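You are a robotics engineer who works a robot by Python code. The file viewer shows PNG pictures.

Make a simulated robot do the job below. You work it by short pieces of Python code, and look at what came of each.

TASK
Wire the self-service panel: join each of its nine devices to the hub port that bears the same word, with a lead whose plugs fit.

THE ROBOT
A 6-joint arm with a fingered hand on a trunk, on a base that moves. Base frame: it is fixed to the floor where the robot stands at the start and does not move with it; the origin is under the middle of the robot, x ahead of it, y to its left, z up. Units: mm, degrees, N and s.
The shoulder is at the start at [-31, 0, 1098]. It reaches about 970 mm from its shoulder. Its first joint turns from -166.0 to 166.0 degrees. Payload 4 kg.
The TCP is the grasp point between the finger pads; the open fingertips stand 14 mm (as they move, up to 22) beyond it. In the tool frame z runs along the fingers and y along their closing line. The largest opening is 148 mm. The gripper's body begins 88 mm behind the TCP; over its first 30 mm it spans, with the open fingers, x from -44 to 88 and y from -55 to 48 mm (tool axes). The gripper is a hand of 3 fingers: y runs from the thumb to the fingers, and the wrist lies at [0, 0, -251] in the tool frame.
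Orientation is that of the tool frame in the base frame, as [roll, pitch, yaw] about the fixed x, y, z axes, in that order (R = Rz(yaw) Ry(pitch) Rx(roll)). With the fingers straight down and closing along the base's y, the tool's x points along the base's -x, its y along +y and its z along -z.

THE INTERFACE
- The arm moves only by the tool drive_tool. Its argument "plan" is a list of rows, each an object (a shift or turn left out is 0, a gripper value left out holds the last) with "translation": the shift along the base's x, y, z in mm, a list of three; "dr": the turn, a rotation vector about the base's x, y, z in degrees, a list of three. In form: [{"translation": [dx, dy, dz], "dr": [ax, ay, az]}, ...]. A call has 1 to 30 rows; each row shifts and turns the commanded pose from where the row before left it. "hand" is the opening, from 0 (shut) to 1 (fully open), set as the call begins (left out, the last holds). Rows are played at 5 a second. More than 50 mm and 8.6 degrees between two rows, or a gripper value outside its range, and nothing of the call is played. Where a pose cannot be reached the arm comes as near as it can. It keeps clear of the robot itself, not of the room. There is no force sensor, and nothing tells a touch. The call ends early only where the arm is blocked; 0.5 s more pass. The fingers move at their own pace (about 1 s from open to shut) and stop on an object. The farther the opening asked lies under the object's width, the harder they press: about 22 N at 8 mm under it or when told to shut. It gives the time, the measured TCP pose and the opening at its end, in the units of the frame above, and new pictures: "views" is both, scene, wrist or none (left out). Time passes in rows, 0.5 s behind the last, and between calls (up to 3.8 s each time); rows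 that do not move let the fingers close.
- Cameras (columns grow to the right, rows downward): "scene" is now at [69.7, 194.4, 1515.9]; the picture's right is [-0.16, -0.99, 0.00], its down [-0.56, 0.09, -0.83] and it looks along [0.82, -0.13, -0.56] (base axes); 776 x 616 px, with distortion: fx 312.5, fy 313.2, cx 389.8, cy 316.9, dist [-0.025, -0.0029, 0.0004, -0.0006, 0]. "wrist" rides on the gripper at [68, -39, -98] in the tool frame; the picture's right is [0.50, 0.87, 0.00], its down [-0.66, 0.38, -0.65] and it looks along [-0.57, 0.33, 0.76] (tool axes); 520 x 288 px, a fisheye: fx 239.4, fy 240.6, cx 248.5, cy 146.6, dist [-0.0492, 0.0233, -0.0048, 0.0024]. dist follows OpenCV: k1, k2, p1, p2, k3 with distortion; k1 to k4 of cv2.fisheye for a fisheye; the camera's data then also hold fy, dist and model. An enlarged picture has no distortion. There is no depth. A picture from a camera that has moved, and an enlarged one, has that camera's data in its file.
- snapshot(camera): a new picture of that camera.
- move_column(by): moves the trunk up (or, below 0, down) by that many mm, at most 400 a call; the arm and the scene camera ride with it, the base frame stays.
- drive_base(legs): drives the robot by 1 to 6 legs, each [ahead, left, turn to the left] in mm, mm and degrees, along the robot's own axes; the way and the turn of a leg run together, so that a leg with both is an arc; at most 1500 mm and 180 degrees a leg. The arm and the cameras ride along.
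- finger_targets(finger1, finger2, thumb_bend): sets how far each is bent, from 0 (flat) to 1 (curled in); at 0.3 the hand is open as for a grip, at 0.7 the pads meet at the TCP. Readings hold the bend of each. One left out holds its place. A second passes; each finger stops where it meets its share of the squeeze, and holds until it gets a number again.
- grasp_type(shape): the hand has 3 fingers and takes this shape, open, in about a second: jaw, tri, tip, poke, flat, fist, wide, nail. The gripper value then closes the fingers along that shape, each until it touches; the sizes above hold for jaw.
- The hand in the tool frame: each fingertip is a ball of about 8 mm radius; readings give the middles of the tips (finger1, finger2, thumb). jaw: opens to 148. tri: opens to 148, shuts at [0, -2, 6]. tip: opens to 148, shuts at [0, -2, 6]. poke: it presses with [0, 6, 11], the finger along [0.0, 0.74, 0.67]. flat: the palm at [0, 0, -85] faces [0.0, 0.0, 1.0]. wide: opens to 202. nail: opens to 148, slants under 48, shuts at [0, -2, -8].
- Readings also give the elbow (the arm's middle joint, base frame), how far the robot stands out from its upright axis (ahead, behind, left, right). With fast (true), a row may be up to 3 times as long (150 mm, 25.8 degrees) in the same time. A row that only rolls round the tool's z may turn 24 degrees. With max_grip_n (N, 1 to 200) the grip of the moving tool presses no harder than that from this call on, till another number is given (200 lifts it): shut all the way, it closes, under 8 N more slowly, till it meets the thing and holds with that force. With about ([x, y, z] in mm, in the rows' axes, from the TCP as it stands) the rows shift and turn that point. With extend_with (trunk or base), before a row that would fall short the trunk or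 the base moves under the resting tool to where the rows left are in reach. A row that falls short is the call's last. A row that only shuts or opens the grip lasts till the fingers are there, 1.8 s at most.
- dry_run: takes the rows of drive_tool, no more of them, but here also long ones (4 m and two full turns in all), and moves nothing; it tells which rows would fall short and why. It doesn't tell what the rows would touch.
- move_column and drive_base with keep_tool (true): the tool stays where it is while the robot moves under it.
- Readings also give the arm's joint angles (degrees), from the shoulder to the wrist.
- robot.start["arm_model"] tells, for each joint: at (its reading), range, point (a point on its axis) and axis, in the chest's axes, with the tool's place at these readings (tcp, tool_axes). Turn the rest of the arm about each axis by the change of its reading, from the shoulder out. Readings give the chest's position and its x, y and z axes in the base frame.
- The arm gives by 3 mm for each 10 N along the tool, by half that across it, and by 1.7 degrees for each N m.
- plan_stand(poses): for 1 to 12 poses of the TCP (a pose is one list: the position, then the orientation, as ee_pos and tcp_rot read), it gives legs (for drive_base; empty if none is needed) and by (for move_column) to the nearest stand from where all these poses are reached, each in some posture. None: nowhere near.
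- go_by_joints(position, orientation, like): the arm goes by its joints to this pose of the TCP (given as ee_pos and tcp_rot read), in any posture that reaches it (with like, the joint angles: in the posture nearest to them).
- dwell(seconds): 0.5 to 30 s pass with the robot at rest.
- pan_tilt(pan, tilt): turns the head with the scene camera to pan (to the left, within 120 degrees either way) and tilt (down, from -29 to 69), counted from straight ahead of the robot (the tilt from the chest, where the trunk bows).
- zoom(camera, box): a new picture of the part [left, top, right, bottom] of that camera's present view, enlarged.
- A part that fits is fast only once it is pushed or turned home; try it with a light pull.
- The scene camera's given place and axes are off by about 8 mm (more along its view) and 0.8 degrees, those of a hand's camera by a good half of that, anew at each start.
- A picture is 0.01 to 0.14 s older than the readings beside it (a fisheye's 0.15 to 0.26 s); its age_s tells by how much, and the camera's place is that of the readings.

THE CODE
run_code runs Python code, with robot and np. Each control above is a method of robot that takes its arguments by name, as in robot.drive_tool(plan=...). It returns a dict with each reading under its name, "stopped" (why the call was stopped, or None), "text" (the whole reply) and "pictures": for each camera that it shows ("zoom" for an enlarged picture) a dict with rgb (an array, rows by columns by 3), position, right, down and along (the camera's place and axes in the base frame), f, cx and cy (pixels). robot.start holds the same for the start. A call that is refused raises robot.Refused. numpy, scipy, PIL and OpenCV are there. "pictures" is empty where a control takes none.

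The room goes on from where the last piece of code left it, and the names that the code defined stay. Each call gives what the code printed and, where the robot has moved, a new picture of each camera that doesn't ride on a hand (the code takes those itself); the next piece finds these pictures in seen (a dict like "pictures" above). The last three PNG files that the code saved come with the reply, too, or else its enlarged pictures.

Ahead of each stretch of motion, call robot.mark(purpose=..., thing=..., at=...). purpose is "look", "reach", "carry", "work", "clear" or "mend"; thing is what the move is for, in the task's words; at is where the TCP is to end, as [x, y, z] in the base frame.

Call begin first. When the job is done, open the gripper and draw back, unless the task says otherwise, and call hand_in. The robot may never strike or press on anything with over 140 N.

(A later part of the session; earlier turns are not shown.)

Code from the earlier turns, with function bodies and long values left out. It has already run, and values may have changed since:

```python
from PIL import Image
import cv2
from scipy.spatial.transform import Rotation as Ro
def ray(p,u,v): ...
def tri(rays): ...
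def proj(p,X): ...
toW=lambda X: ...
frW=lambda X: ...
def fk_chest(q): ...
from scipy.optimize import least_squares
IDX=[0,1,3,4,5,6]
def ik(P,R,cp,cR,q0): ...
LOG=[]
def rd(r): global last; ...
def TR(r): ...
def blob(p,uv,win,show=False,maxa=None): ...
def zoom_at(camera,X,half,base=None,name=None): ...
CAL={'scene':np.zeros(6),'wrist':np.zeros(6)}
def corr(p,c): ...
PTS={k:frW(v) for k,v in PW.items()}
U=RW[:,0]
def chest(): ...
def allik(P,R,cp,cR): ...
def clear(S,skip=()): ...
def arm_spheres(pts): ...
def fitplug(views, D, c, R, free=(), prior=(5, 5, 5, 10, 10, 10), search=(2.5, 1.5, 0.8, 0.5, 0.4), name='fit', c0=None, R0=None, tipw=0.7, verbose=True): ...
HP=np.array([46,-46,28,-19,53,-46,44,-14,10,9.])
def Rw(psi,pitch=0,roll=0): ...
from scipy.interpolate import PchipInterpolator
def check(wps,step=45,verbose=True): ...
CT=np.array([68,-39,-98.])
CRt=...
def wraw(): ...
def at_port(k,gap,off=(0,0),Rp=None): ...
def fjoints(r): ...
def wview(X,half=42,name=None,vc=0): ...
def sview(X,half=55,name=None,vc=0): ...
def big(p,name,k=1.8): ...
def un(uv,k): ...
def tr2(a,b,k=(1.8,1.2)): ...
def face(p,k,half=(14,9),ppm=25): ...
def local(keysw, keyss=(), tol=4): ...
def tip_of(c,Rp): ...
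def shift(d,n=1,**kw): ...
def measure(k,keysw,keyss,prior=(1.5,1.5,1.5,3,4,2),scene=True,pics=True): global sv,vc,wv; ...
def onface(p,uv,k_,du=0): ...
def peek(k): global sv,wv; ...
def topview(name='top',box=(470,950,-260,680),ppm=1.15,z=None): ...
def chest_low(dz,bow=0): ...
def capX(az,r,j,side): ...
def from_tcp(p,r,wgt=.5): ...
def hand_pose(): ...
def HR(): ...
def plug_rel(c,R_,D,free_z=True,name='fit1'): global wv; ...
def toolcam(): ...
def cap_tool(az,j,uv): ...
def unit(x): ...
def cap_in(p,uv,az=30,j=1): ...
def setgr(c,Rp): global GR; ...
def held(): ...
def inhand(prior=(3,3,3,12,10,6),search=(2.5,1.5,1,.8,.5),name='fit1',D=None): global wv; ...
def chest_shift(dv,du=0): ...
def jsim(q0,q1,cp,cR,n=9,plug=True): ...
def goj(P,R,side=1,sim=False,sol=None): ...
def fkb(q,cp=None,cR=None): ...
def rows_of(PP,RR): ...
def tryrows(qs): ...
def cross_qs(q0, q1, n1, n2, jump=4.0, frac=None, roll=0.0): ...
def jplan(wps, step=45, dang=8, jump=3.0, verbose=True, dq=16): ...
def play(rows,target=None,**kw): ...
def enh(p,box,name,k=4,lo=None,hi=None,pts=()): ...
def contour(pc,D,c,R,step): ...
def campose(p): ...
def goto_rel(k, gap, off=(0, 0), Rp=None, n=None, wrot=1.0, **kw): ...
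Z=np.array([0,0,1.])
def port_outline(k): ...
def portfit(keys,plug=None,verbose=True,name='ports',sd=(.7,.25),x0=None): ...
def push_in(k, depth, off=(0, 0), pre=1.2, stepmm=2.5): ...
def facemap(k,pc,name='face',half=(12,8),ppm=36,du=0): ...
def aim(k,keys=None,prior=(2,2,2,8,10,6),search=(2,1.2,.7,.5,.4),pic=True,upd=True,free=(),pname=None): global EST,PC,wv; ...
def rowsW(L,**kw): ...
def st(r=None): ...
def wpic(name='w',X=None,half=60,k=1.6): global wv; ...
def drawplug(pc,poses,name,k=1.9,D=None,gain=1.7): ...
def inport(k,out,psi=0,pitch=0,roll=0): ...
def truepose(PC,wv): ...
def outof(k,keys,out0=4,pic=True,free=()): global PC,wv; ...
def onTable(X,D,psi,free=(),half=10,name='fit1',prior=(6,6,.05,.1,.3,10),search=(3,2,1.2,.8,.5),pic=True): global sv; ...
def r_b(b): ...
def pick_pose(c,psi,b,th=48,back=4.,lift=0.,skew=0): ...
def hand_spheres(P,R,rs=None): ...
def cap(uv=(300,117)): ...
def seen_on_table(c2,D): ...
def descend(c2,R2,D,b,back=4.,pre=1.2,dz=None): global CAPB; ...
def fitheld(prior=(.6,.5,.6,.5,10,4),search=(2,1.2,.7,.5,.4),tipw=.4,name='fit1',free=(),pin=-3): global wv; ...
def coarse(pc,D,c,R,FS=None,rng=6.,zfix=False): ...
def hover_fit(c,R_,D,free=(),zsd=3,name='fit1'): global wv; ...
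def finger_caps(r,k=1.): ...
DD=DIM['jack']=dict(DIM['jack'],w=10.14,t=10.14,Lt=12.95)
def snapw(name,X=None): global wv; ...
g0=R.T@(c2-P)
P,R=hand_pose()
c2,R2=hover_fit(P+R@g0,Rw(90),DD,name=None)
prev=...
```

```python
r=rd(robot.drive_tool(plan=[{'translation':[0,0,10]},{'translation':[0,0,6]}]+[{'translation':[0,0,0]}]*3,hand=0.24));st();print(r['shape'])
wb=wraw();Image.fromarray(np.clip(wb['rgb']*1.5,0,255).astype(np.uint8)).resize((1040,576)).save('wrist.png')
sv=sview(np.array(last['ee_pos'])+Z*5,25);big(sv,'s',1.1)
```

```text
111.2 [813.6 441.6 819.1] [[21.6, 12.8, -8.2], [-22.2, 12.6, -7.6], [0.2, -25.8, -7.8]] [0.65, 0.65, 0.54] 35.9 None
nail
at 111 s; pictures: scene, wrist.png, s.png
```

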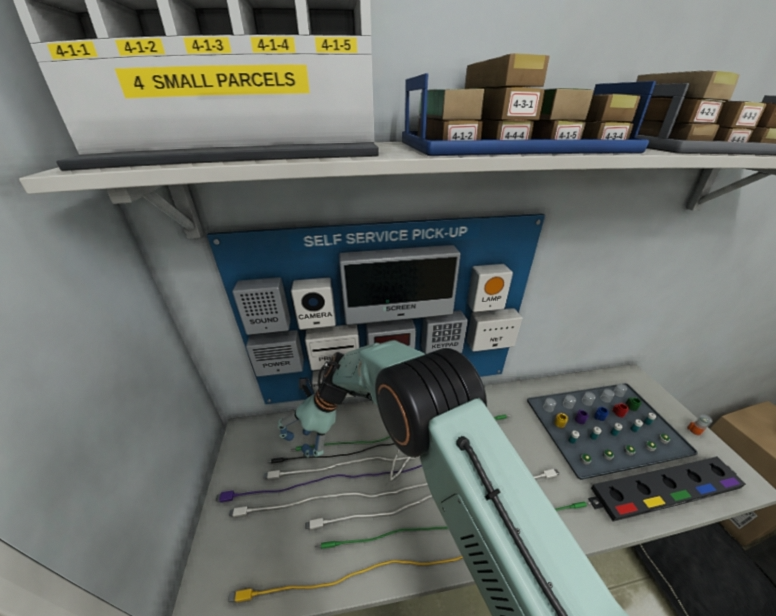

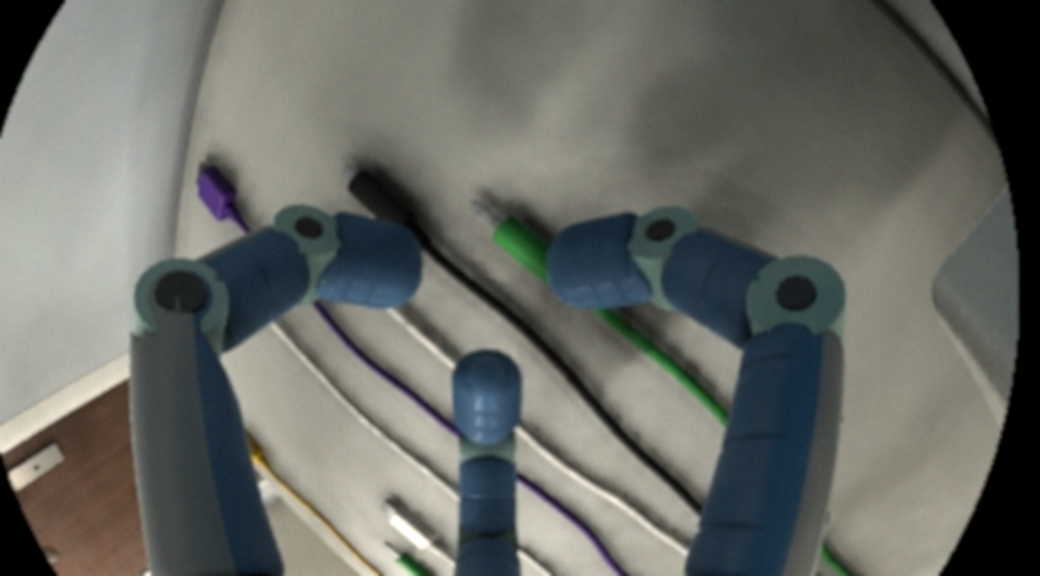

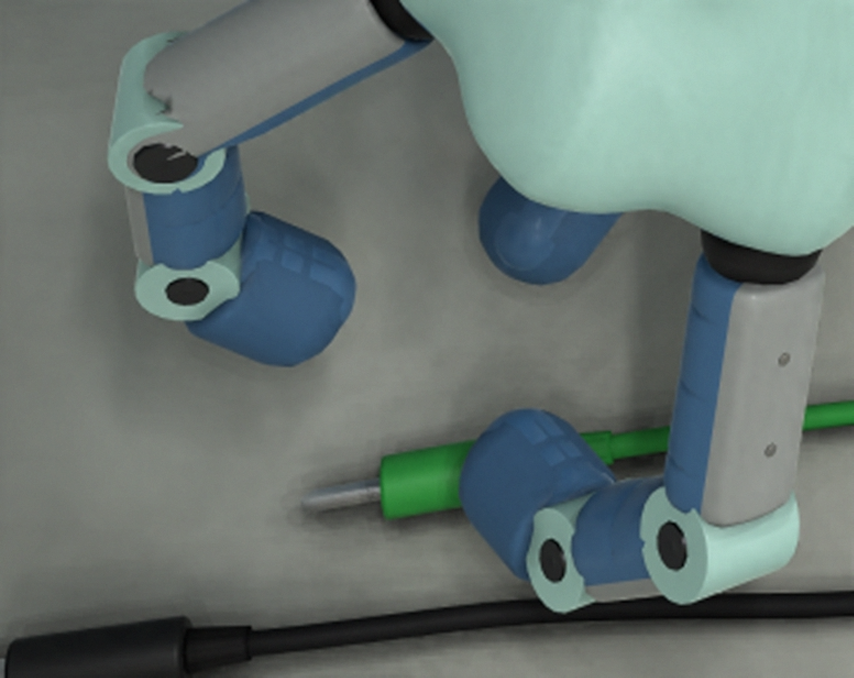

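```python
for az,j,uv in [(30,1,(330,115)),(30,0,(398,146)),(-90,1,(154,114)),(-90,0,(91,146))]:
    a,b=cap_tool(az,j,uv);m=(a+b)/2;print(az,j,np.hypot(m[0],m[1]).round(1),m[2].round(1))
P,R=hand_pose();wv=wview(P+R@np.array([0,0,-8]),70);big(wv,'w',1.8)
print(HP.round(1))
```

```text
30 1 45.4 -15.3
30 0 61.7 -44.9
-90 1 46.8 -15.3
-90 0 61.2 -44.6
[ 45.  -39.1  24.2 -13.8  56.9 -42.3  47.9  -9.6   9.2   8.6]
at 111 s; pictures: w.png
```

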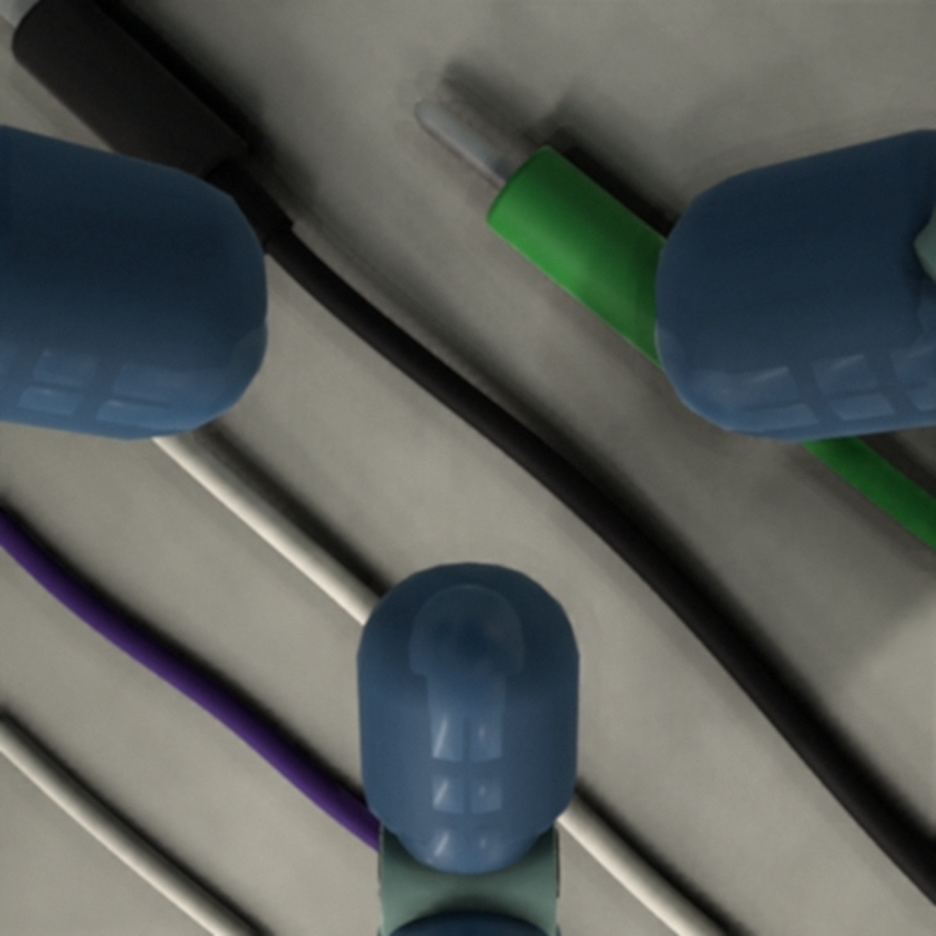

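```python
c2,R2=hover_fit(frW([813.5,442,786]),Rw(91),DD,name=None);psi=np.degrees(np.arctan2(toW(R2[:,0])[1],toW(R2[:,0])[0]))
sv=sview(c2,14);cs,Rs,_=fitplug([(sv,None)],DD,frW([814,442,784]),Rw(91),prior=(5,5,.05,.1,.3,5),name=None,tipw=.3)
ct=seen_on_table(c2,DD);print(psi,toW(ct))
hov=pick_pose(frW([813.8,442,784]),90.8,.655,th=10,lift=12,back=9);RS=(17,17,24)
check([hov])
```

```text
fit c [814.34, 442.45, 786.05] rpy [0.0, -0.0, 92.6] {} n [95] sd [0.37, 0.25, 0.73, 0.49, 0.5, 0.41]
tips in plug [[-16.6, -20.4, 32.6], [-14.1, 23.3, 32.4]] seen - expected [0.8, 0.5, 0.0]
fit c [814.54, 441.5, 784.0] rpy [0.0, 0.0, 92.1] {} n [89] sd [0.11, 0.08, 0.05, 0.3, 0.11, 0.69]
92.60405605982181 [813.2 442.7 784. ]
rows 4 ikerr 23.3 clear {'hub': 8.5, 'low': 21.8, 'up': 32.7, 'wall': 31.8, 'table': 12.4} qend [ -23.   57.   61. -164.  -49.  -77.] max dq [ 2.  1.  3. 12.  2. 11.] min|q5| 45
at 111 s; pictures: 1058_zoom.png, 1062_zoom.png
```

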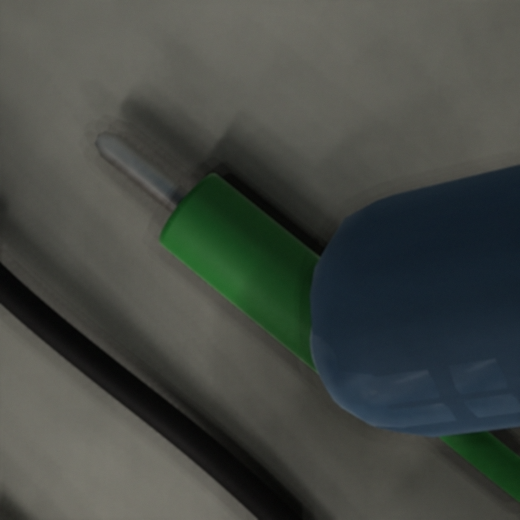

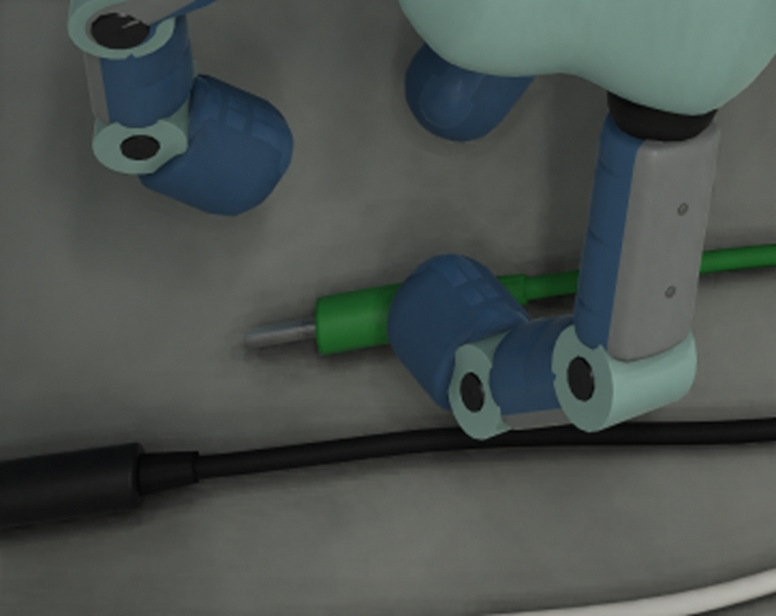

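```python
def pick_q(w,side,ref):
    cp,cR=chest();s=[x for x in allik(w[0],w[1],cp,cR) if x[5]*side>0];assert s,'no ik'
    s.sort(key=lambda x:np.abs(x-ref).max());return s[0]
def q_at(Pw,q4,q5,q6,ref):
    # arm joints that put the TCP at Pw with the wrist joints given
    def f(x):
        q=np.array([x[0],x[1],0,x[2],q4,q5,q6]);return fkb(q)[0]-frW(Pw)
    x=least_squares(f,np.array(ref)[[0,1,3]]).x;return np.array([x[0],x[1],0,x[2],q4,q5,q6])
def jplan(wps,step=45,dang=8,jump=3.,verbose=True,dq=16,fast=False):
    # wps: (P,R,side) or joint vectors; a joint-space path through them, crossing the straight wrist cleanly
    cp,cR=chest();P0,R0=TR(last);q=ik(P0,R0,cp,cR,np.array(last['joint angles']))[0];Qs=[q]
    for w in wps: Qs.append(w if isinstance(w,np.ndarray) else pick_q(w,w[2] if len(w)>2 else np.sign(Qs[-1][5]),Qs[-1]))
    Qs=np.array(Qs);t=np.r_[0,np.cumsum(np.maximum(np.linalg.norm(np.diff(Qs,axis=0)*[3,3,0,3,1,1.5,1],axis=1),1e-3))]
    f=PchipInterpolator(t,Qs) if len(Qs)>2 else (lambda s:Qs[0]+np.outer(np.atleast_1d(s)/t[-1],Qs[1]-Qs[0]))
    S=np.linspace(0,t[-1],401);Q=f(S);segs=[Q]
    cr=np.where(Q[1:,5]*Q[:-1,5]<=0)[0]
    if len(cr):
        i=cr[0];a=np.where(np.abs(Q[:i+1,5])>=jump)[0][-1];b=i+1+np.where(np.abs(Q[i+1:,5])>=jump)[0][0]
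        m=(Q[a]+Q[b])/2;A=Q[:a+1].copy();B=Q[b:].copy()
        for j in (0,1,3,4,6):
            k=1 if j>3 else .6
            A[:,j]+=k*(m[j]-A[-1,j])*np.linspace(0,1,len(A))**3;B[:,j]+=k*(m[j]-B[0,j])*np.linspace(1,0,len(B))**3
        segs=[A,B]
    out=[]
    for si,Q in enumerate(segs):
        PR=[fkb(q,cp,cR) for q in Q];PP=np.array([p[0] for p in PR]);RR=Ro.from_matrix(np.array([p[1] for p in PR]))
        d=np.maximum(np.maximum(np.linalg.norm(np.diff(PP,axis=0),axis=1)/step,np.degrees((RR[1:]*RR[:-1].inv()).magnitude())/dang),np.abs(np.diff(Q,axis=0)).max(1)/dq);c=np.r_[0,np.cumsum(d)]
        e0=si==0;e1=si==len(segs)-1;n=int(np.ceil(c[-1]+.5*e0+.5*e1));w=np.ones(max(n,1))
        if n>2:
            if e0: w[0]=.5
            if e1: w[-1]=.5
        s=np.r_[0,np.cumsum(w)]/w.sum()*c[-1];out+=[np.array([np.interp(x,c,Q[:,j]) for j in range(7)]) for x in s]
    PR=[fkb(q,cp,cR) for q in out];end=PR[-1] if isinstance(wps[-1],np.ndarray) else wps[-1]
    rows=rows_of([P0]+[p[0] for p in PR[1:-1]]+[end[0]],[R0]+[p[1] for p in PR[1:-1]]+[end[1]])
    mn={}
    for q,(P,R) in zip(out,PR):
        for k,v in clear(np.r_[hand_spheres(P,R),arm_spheres(fk_chest(q)[2]@cR.T+cp)]).items(): mn[k]=min(mn.get(k,1e9),v)
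    if verbose:
        print('rows',len(rows),'max',round(max(np.linalg.norm(x['translation']) for x in rows)),round(max(np.linalg.norm(x['dr']) for x in rows),1),'clear',{k:v for k,v in mn.items() if v<40},'q',[np.round(q[IDX]).astype(int).tolist() for q in Qs])
        print('path',[toW(p[0]).round().astype(int).tolist() for p in PR[::2]])
        print('dry:',robot.dry_run(plan=rows[:30])['text'].split('\n')[0][:150])
    return rows
hov=pick_pose(frW([813.8,442,784]),92,.655,th=10,lift=12,back=9)
qh=pick_q(hov,1,np.zeros(7));q0=np.array(last['joint angles']);print(np.round(q0),np.round(qh))
qa=q_at([765,440,860],-110,-32,-65,q0);qm=q_at([745,435,875],-65,1,5,q0);qb=q_at([770,438,850],-15,36,80,q0)
rows=jplan([qa,qm,qb,(*hov,1)],dang=17,fast=True)
```

```text
[ -18.   55.    0.   68. -140.  -45.  -99.] [-25.  59.   0.  56.   7.  54. 110.]
rows 24 max 25 16.2 clear {'hub': 3.3, 'low': 21.1, 'up': 31.8, 'wall': 31.8, 'table': 12.8} q [[-18, 55, 68, -140, -45, -99], [-19, 42, 94, -110, -32, -65], [-30, 33, 106, -65, 1, 5], [-32, 44, 81, -15, 36, 80], [-25, 59, 56, 7, 54, 110]]
path [[814, 442, 819], [775, 445, 837], [763, 443, 856], [769, 444, 872], [763, 454, 881], [751, 453, 882], [748, 426, 873], [755, 410, 867], [764, 406, 862], [770, 415, 857], [771, 437, 850], [781, 451, 833], [814, 440, 808]]
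dry: every row is in reach
at 111 s; pictures: scene
```

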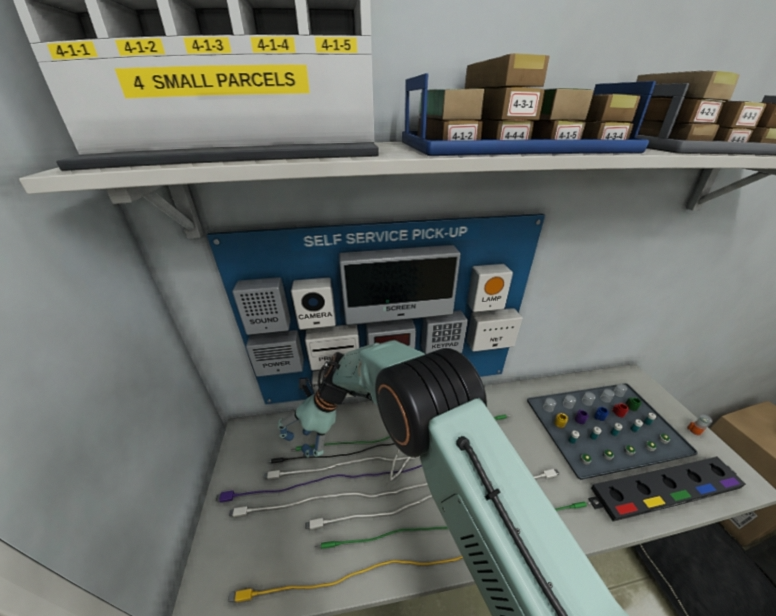

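```python
r=rd(robot.finger_targets(finger1=0.655,finger2=0.655,thumb_bend=0.615))
q0=np.array(last['joint angles']);q1=q_at([782,446,838],-134,-40,-95,q0)
rows=jplan([q1,qa,qm,qb,(*hov,1)],dang=17,fast=True)
r=play(rows,hov,fast=True);st()
c2,R2=hover_fit(frW([814,442,786]),Rw(92),DD);big(wv,'w',1.5)
```

```text
rows 24 max 26 16.6 clear {'hub': 8.3, 'low': 21.1, 'up': 31.8, 'wall': 31.7, 'table': 12.7} q [[-18, 55, 68, -140, -45, -99], [-19, 48, 79, -134, -40, -95], [-19, 42, 94, -110, -32, -65], [-30, 33, 106, -65, 1, 5], [-32, 44, 81, -15, 36, 80], [-25, 59, 56, 7, 54, 110]]
path [[814, 442, 819], [772, 445, 843], [763, 443, 856], [770, 443, 870], [765, 452, 880], [752, 454, 882], [748, 425, 872], [756, 410, 867], [764, 406, 862], [770, 415, 857], [771, 437, 850], [781, 451, 833], [814, 440, 808]]
dry: every row is in reach
t 117.8 at [813.6 440.6 809.2] err [-0.3  0.2  1.4] [0.3, 0.01, -0.13] q [-25.  59.  56.   7.  54. 110.] bend [0.65, 0.65, 0.61]
117.8 [813.6 440.6 809.2] [[15.1, 9.0, 6.6], [-15.2, 8.9, 5.6], [0.1, -25.1, 6.0]] [0.65, 0.65, 0.61] 21.6 None
fit c [815.62, 441.91, 788.05] rpy [-0.0, 0.0, 91.9] {} n [102] sd [0.4, 0.12, 0.68, 0.49, 0.5, 0.4]
tips in plug [[-8.6, -13.0, 12.8], [-8.6, 17.3, 13.9]] seen - expected [1.6, -0.1, 2.1]
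at 118 s; pictures: scene, fit1.png, w.png
```

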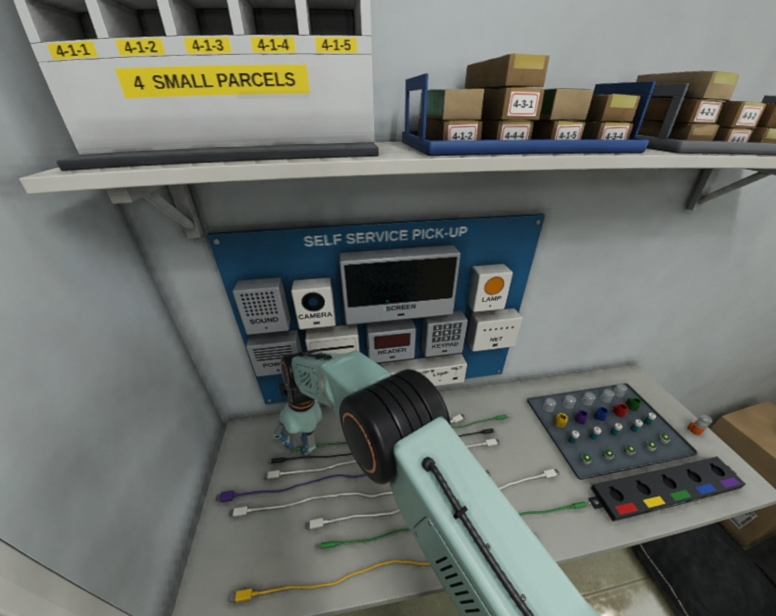

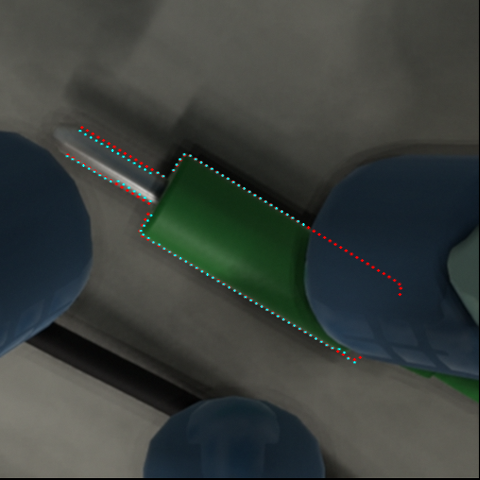

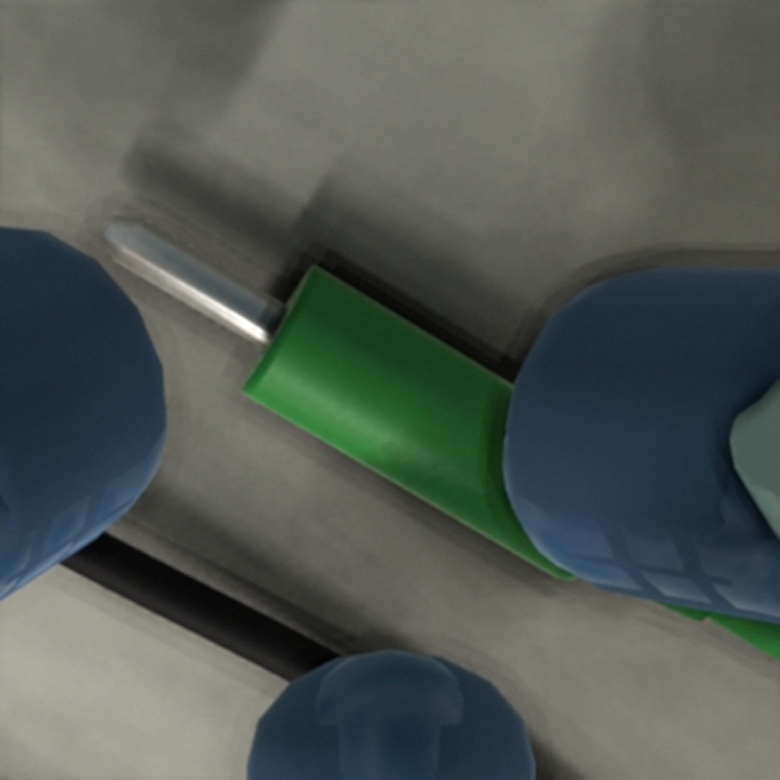

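```python
def thumb_caps():
    r=-last['fingertips'][2][1];J=fjoints(r);out=[];tc=toolcam()
    if last['fingertips'][2][2]<-22: J=[None,(-2.4,-30.4),(29,-39.5)]
    for j,(a,b) in ((1,J[1]),(0,J[2])):
        uv=proj(tc,np.array([HP[8+j],-a,b]))[0];out.append(cap_tool(-90,j,uv)[1])
    return out
def stereo(c2,R2,D,pic='fit2'):
    global sv
    P,R=hand_pose();sv=sview(c2+Z*12,22);errs=[];s=sv['f']/np.dot(P-sv['position'],sv['along'])
    for X in thumb_caps():
        uv=proj(sv,P+R@X)[0];b=blob(sv,uv,7*s)
        if b is not None and np.linalg.norm(b[0]-uv)<4*s: errs.append((b[0]-uv)/s)
    print('cap errs',np.round(errs,2).tolist());e=np.mean(errs,0);svc=dict(sv);svc['position']=sv['position']-sv['right']*e[0]-sv['down']*e[1]
    FS=finger_caps(HR(),.95);cs=coarse(svc,D,c2,R2,FS)
    cs,Rs,_=fitplug([(svc,FS)],D,cs,R2,prior=(5,5,5,.5,.5,.5),name=pic,tipw=.3,search=(1,.7,.5),verbose=False)
    X=tri([ray(svc,*proj(svc,cs+Rs[:,0]*12)[0]),ray(wv,*proj(wv,c2+R2[:,0]*12)[0])])[0]-R2[:,0]*12
    print('stereo',toW(X),'ratio',round(np.linalg.norm(X-wv['position'])/np.linalg.norm(c2-wv['position']),4),'tips',np.round((np.array(last['fingertips'])@R.T+P-X)@R2,1).tolist())
    return X
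X=stereo(c2,R2,DD);big(sv,'s',1.1)
```

```text
Traceback (most recent call last):
  File "code161", line 19, in <module>
    X=stereo(c2,R2,DD);big(sv,'s',1.1)
  File "code161", line 10, in stereo
    for X in thumb_caps():
             ~~~~~~~~~~^^
  File "code161", line 5, in thumb_caps
    uv=proj(tc,np.array([HP[8+j],-a,b]))[0];out.append(cap_tool(-90,j,uv)[1])
                                                       ~~~~~~~~^^^^^^^^^^
  File "code84", line 6, in cap_tool
    b=blob(p,proj(p,o+d*90)[0],115)[0];n=np.array([-np.sin(np.radians(az)),np.cos(np.radians(az)),0]);o,d=ray(p,*b)
      ~~~~~~~~~~~~~~~~~~~~~~~~~~~~~^^^
TypeError: 'NoneType' object is not subscriptable
at 118 s; pictures: 1075_zoom.png, 1078_zoom.png, 1080_zoom.png
```

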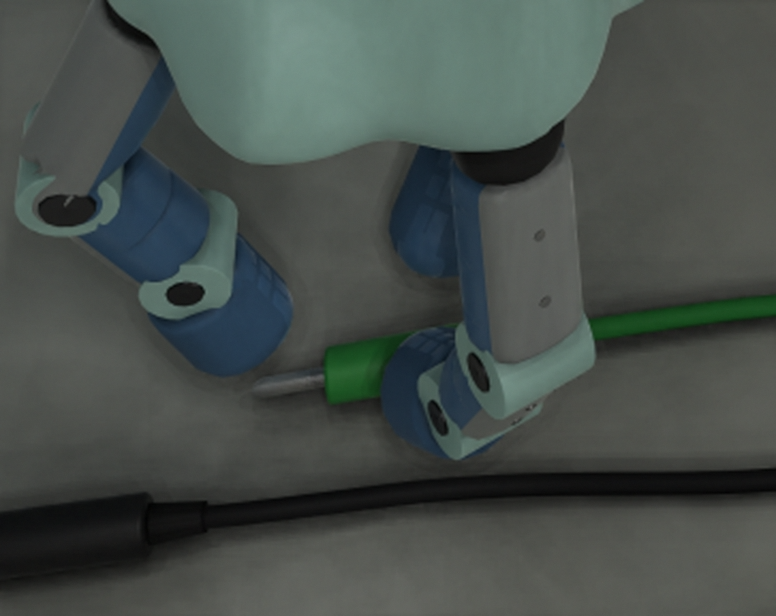

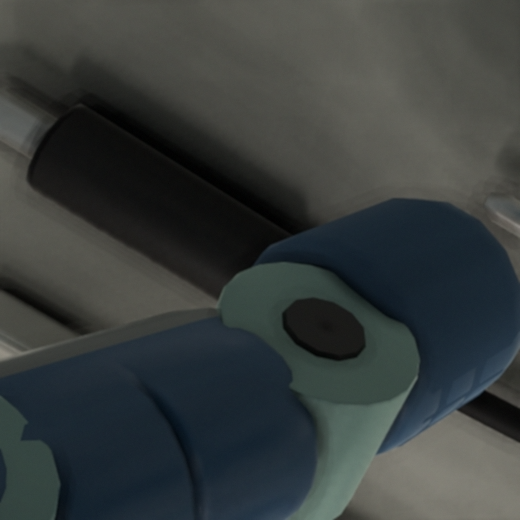

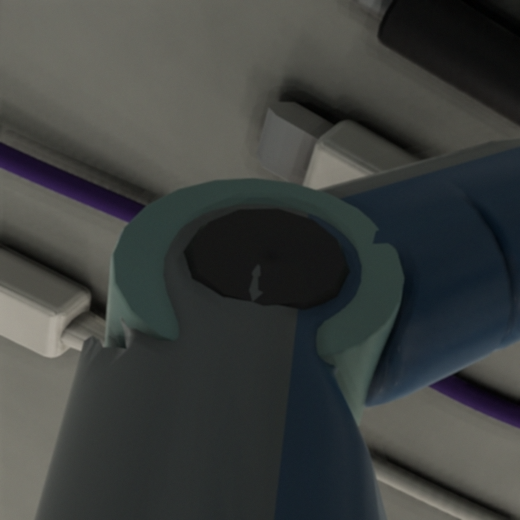

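```python
def darkcap(p,uv,win):
    x0,y0=int(max(uv[0]-win,0)),int(max(uv[1]-win,0));c=cv2.GaussianBlur(p['rgb'][y0:int(uv[1]+win),x0:int(uv[0]+win)].astype(np.float32),(0,0),.7)
    mint=(c[...,1]>c[...,0]*1.12)&(c[...,1]>=c[...,2]*.98)&(c[...,1]>30)
    n,lab,st_,ce=cv2.connectedComponentsWithStats((~mint).astype(np.uint8),connectivity=4);best=None
    for i in range(1,n):
        x,y,w,h,a=st_[i]
        if a<30 or x==0 or y==0 or x+w==c.shape[1] or y+h==c.shape[0]: continue
        if best is None or a>best[0]: best=(a,ce[i]+[x0,y0])
    return None if best is None else best[1]
def cap_at(az,X0):
    tc=toolcam();p=dict(zoom_at('wrist',X0,42,tc));p['position']=CT;p['right'],p['down'],p['along']=CRt.T;p=corr(p,CAL['wrist'])
    b=darkcap(p,proj(p,X0)[0],120);n=np.array([-np.sin(np.radians(az)),np.cos(np.radians(az)),0]);o,d=ray(p,*b)
    sg=np.sign(o@n);X=o+d*(sg*HP[9]-o@n)/(d@n);return X,X-2*sg*HP[9]*n
def joint_guess(i):
    az=(30,150,-90)[i];e=np.array([np.cos(np.radians(az)),np.sin(np.radians(az)),0]);tp=np.array(last['fingertips'][i])
    J=(-2.4,-30.4) if tp[2]<-22 else fjoints(tp@e)[1];n=np.array([-e[1],e[0],0]);return e*J[0]+Z*J[1]+n*np.sign(CT@n)*HP[9]
def cap(i=0): return cap_at((30,150,-90)[i],joint_guess(i))[0]
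def thumb_caps(): return [cap_at(-90,joint_guess(2))[1]]
X=stereo(c2,R2,DD);print(cap(0),cap(2))
```

```text
cap errs [[0.58, 0.33]]
stereo [814.1 441.7 785.3] ratio 1.0225 tips [[-8.4, -14.6, 15.5], [-8.5, 15.7, 16.6], [25.0, 0.4, 22.3]]
[33.   9.2 -8.8] [  8.6 -35.1 -14.6]
at 118 s; pictures: fit2.png
```

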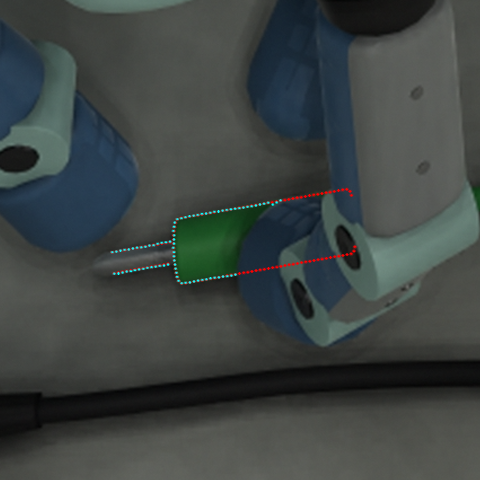

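```python
def nudge(d,rot=None,about=None,n=3,w=None,**kw):
    # d: wall-frame shift; rot: wall-frame rotation vector (deg) about the tool point 'about'
    P,R=hand_pose();d=frW(np.array(d,float));dr=np.zeros(3) if rot is None else frW(np.array(rot,float))
    w=np.array(w if w is not None else [1]*n,float);w=np.cumsum(w)/w.sum();a=R@np.array(about if about is not None else [0,0,0.])
    PP=[P]+[P+d*s+a-Ro.from_rotvec(np.radians(dr*s)).apply(a) for s in w];RR=[R]+[Ro.from_rotvec(np.radians(dr*s)).as_matrix()@R for s in w]
    r=rd(robot.drive_tool(plan=rows_of(PP,RR),**kw));print('t',r['time_s'],'got',toW(hand_pose()[0]-P).round(1).tolist(),'asked',toW(PP[-1]-P).round(1).tolist(),r['stopped'],r['bend']);return r
B0,B2=cap(0),cap(2)
# turning about -u lowers the front (the plug points along +v)
nudge([1.1,-1.3,-11.3],rot=[-2,0,0],about=[0,8.5,6],w=[5,4,2])
print('cap shifts',(cap(0)-B0).round(2),(cap(2)-B2).round(2))
def freefit(c,R_,prior=(2,1.5,3,.5,12,2),name='fit1'):
    global wv
    wv=wview(c+R_[:,0]*4,45);FS=finger_caps(HR(),.95);c1=coarse(wv,DD,c,R_,FS,rng=4)
    c2,R2,_=fitplug([(wv,FS)],DD,c1,R_,prior=prior,name=name,search=(1.5,1,.8,.5),tipw=.3,c0=c)
    P,R=hand_pose();print('tips in plug',np.round((np.array(last['fingertips'])@R.T+P-c2)@R2,1).tolist());return c2,R2
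c3,R3=freefit(frW([814.6,441.8,788]),Rw(92,8));big(wv,'w',1.5);sv=sview(c3+Z*8,18);big(sv,'s',1.1)
```

```text
t 118.7 got [0.5, -0.9, -12.8] asked [1.1, -1.0, -11.6] None [0.65, 0.65, 0.61]
cap shifts [-0. -0.  0.] [ 0. -0.  0.]
fit c [814.52, 442.95, 788.33] rpy [0.0, 5.1, 92.3] {} n [83] sd [0.33, 0.17, 0.51, 1.99, 0.63, 1.34]
tips in plug [[-10.8, -14.6, -0.9], [-10.8, 15.7, 0.1], [22.3, 0.3, 7.7]]
at 119 s; pictures: scene, fit1.png, w.png, s.png
```

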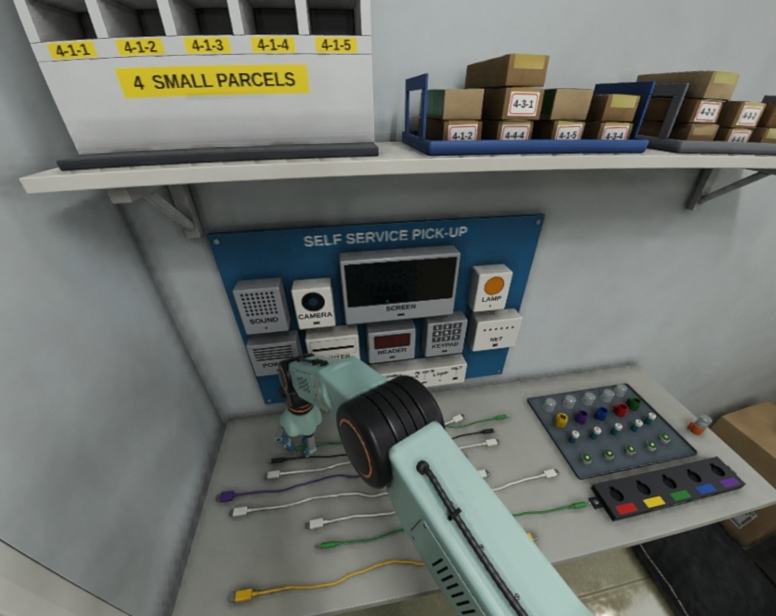

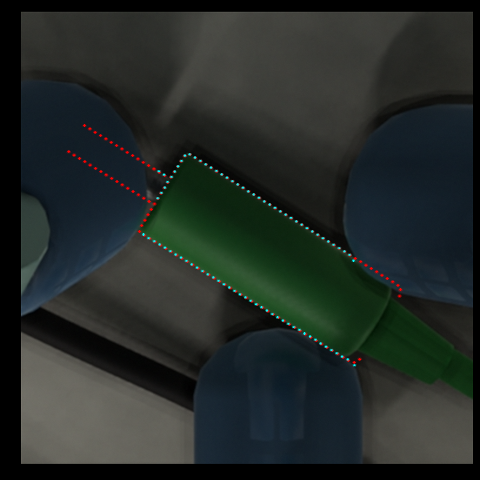

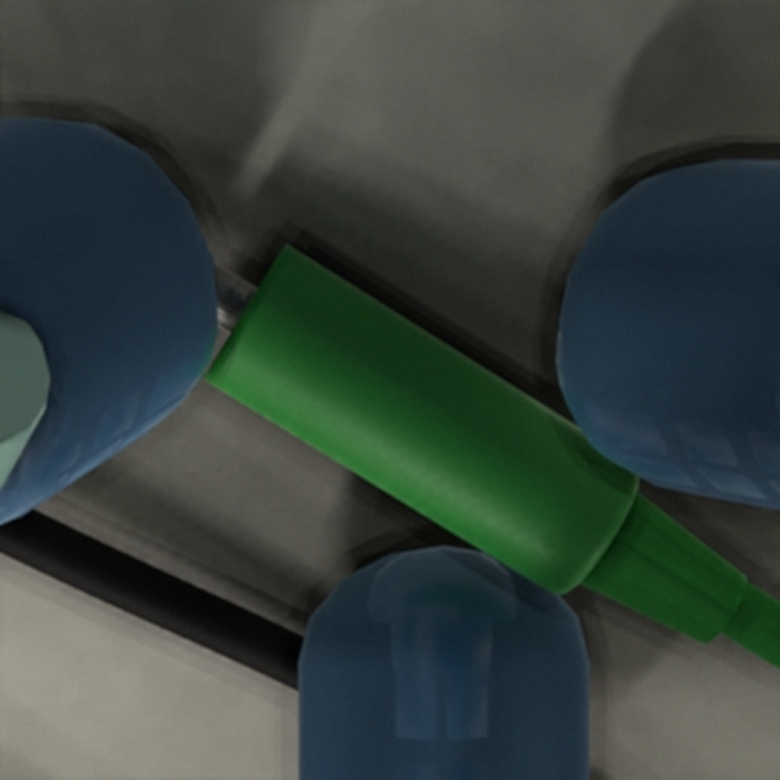

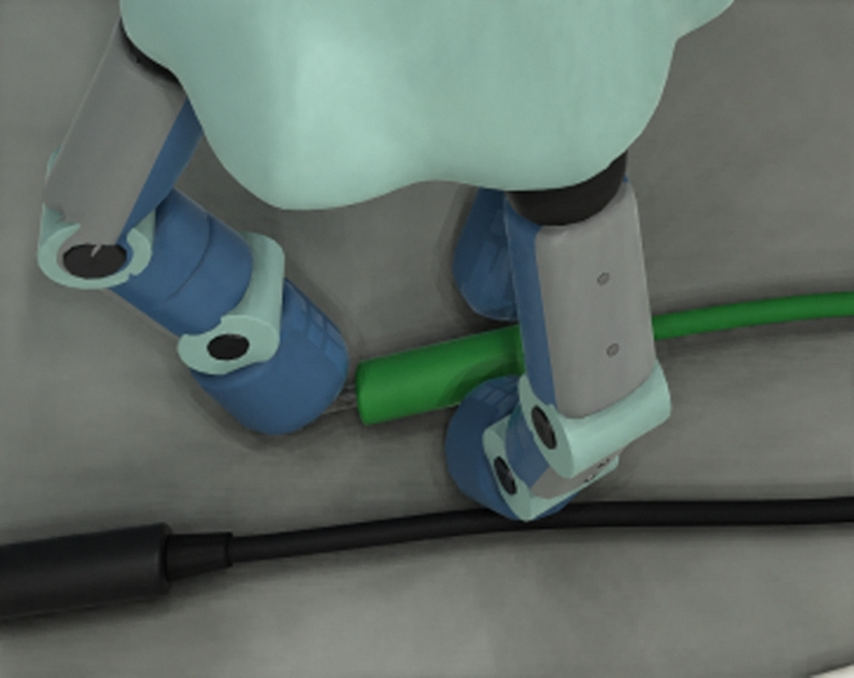

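```python
r=rd(robot.finger_targets(finger1=0.682,finger2=0.682));st()
c3,R3=freefit(c3,R3);big(wv,'w',1.5);sv=sview(c3+Z*8,18);big(sv,'s',1.1)
```

```text
120.1 [814.6 439.1 796.8] [[9.4, 5.1, 6.4], [-10.8, 5.6, 6.6], [0.0, -24.0, 5.5]] [0.68, 0.68, 0.61] 16.3 None
fit c [815.51, 444.38, 787.75] rpy [0.0, -0.0, 92.0] {} n [59] sd [0.48, 0.18, 0.72, 2.64, 0.62, 1.71]
tips in plug [[-8.5, -8.0, 1.5], [-9.0, 12.2, 1.2], [20.1, 1.4, 6.7]]
at 120 s; pictures: scene, fit1.png, w.png, s.png
```

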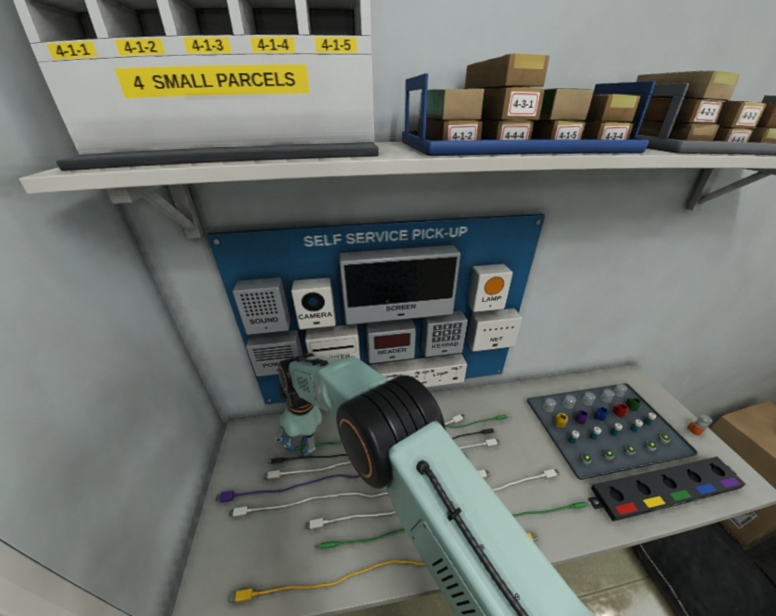

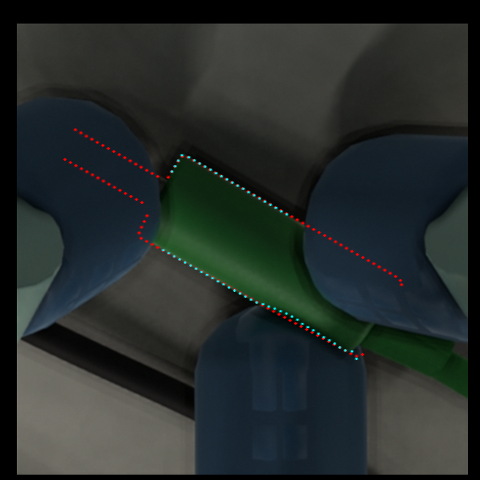

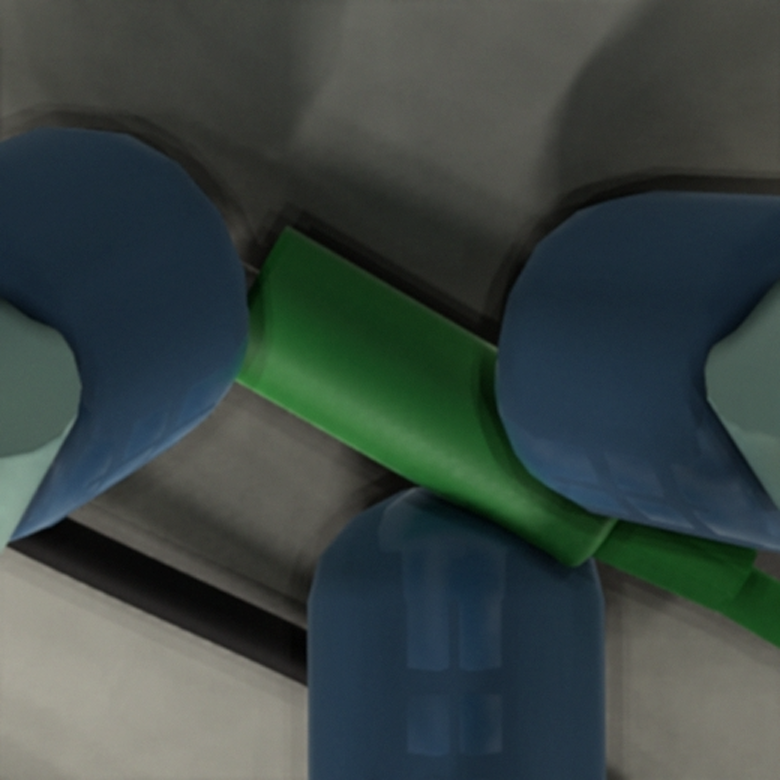

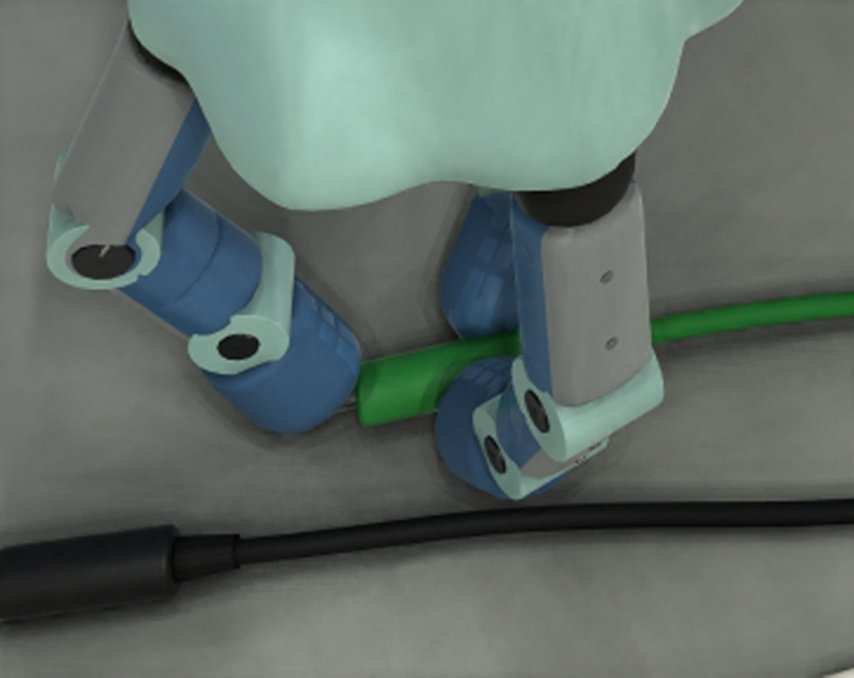

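```python
robot.mark(purpose='carry',thing='green jack lead, plug to hub port SOUND',at=(PTS['hSOUND']-U*25).tolist())
P,R=hand_pose();g0=(R.T@(c3-P));Pn=P+R@np.array([0,5.5,6.5])
R2_=Ro.from_rotvec(np.radians(frW([34,0,0]))).as_matrix()@R;P2=Pn+frW([0,20,1.5])-R2_@np.array([0,5.5,6.5]);RS=(12,12,24)
check([(P2,R2_)])
nudge([0,20,1.5],rot=[34,0,0],about=[0,5.5,6.5],w=[.6,1,1,1,1,.6]);st()
P,R=hand_pose();wv=wview(P+R@np.array([0,0,10]),48);big(wv,'w',1.5);sv=sview(P,18);big(sv,'s',1.1)
```

```text
rows 6 ikerr 0.0 clear {'hub': 4.5, 'low': 21.0, 'up': 37.0, 'wall': 32.6, 'table': -0.5} qend [-16.  59.  68.  57.  47.  63.] max dq [ 2.  1.  4. 11.  4. 11.] min|q5| 45
t 121.8 got [0.9, 14.9, 3.6] asked [0.0, 15.2, 2.8] None [0.66, 0.68, 0.61]
121.8 [815.1 454.2 800.3] [[13.2, 7.0, 7.3], [-9.9, 5.5, 7.0], [0.4, -24.5, 5.6]] [0.66, 0.68, 0.61] 19.2 None
at 122 s; pictures: scene, w.png, s.png
```

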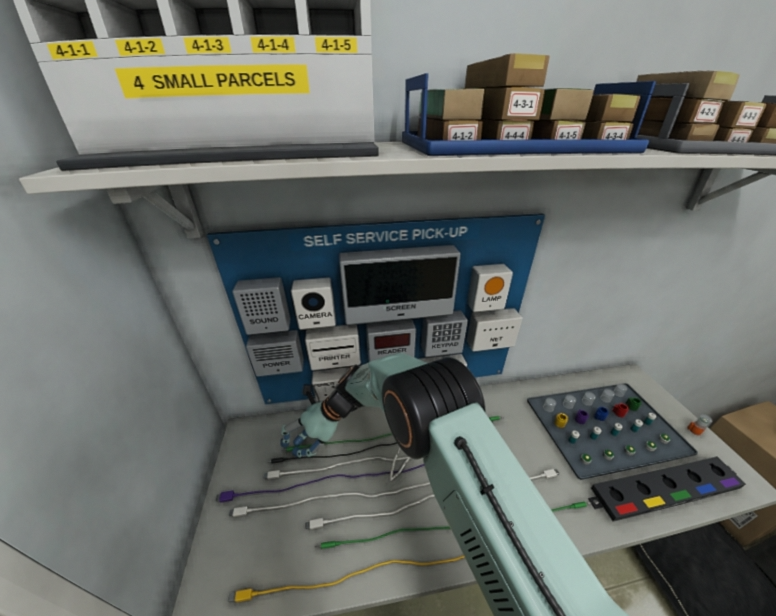

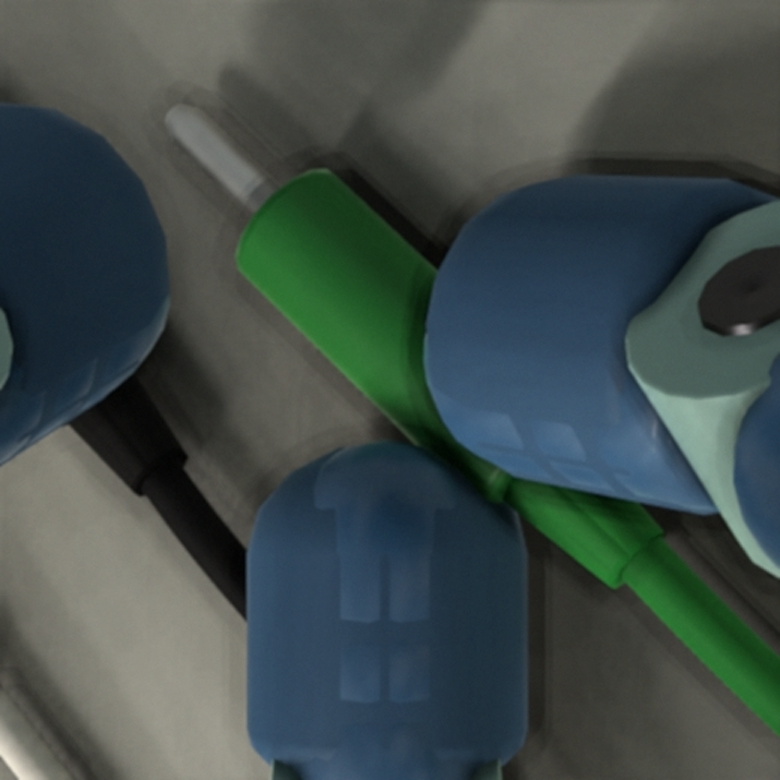

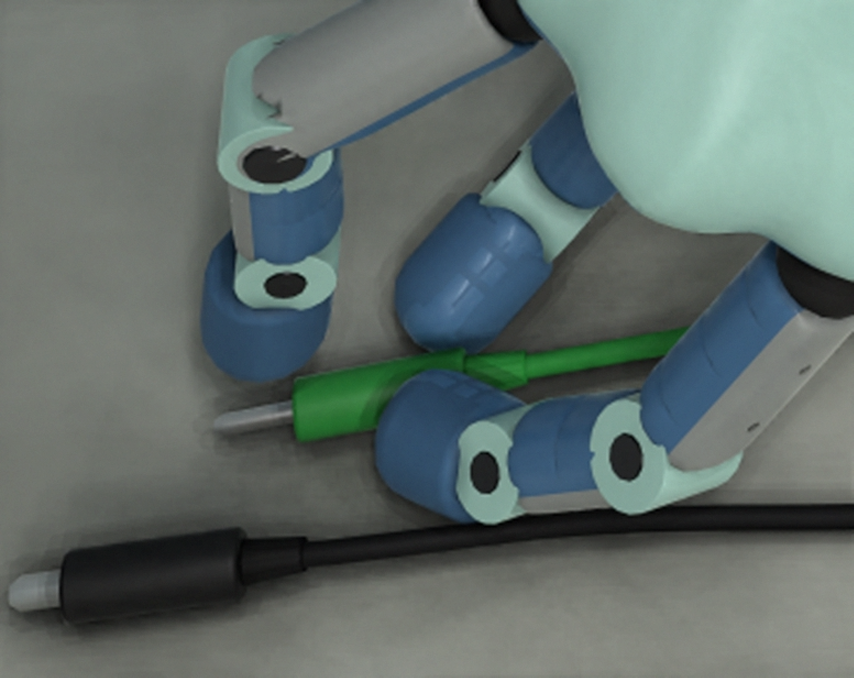

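```python
c3,R3=freefit(frW([815,463,787]),Rw(92,0),prior=(4,3,4,.5,8,3));X=stereo(c3,R3,DD)
cs=coarse(sv,DD,X,R3,finger_caps(HR(),.95));cs,Rs,_=fitplug([(sv,finger_caps(HR(),.95))],DD,cs,R3,prior=(5,5,5,.5,.5,5),name=None,tipw=.3,search=(1,.7,.5))
print(cap(0),cap(2))
```

```text
fit c [815.74, 464.78, 786.94] rpy [-0.1, -3.1, 94.0] {} n [88] sd [0.48, 0.49, 0.82, 2.59, 0.55, 1.62]
tips in plug [[-10.5, -12.1, 3.8], [-8.6, 10.9, 4.4], [13.3, 0.3, 24.7]]
cap errs [[0.26, 0.37]]
stereo [815.3 465.1 786.2] ratio 1.0068 tips [[-10.8, -12.6, 4.5], [-8.9, 10.5, 5.1], [13.0, -0.1, 25.5]]
fit c [816.03, 465.21, 784.65] rpy [-0.1, -3.0, 94.9] {} n [107] sd [2.61, 0.55, 3.62, 0.49, 0.5, 0.59]
[28.7  6.7 -8.2] [  8.6 -35.4 -14.4]
at 122 s; pictures: fit1.png, fit2.png
```

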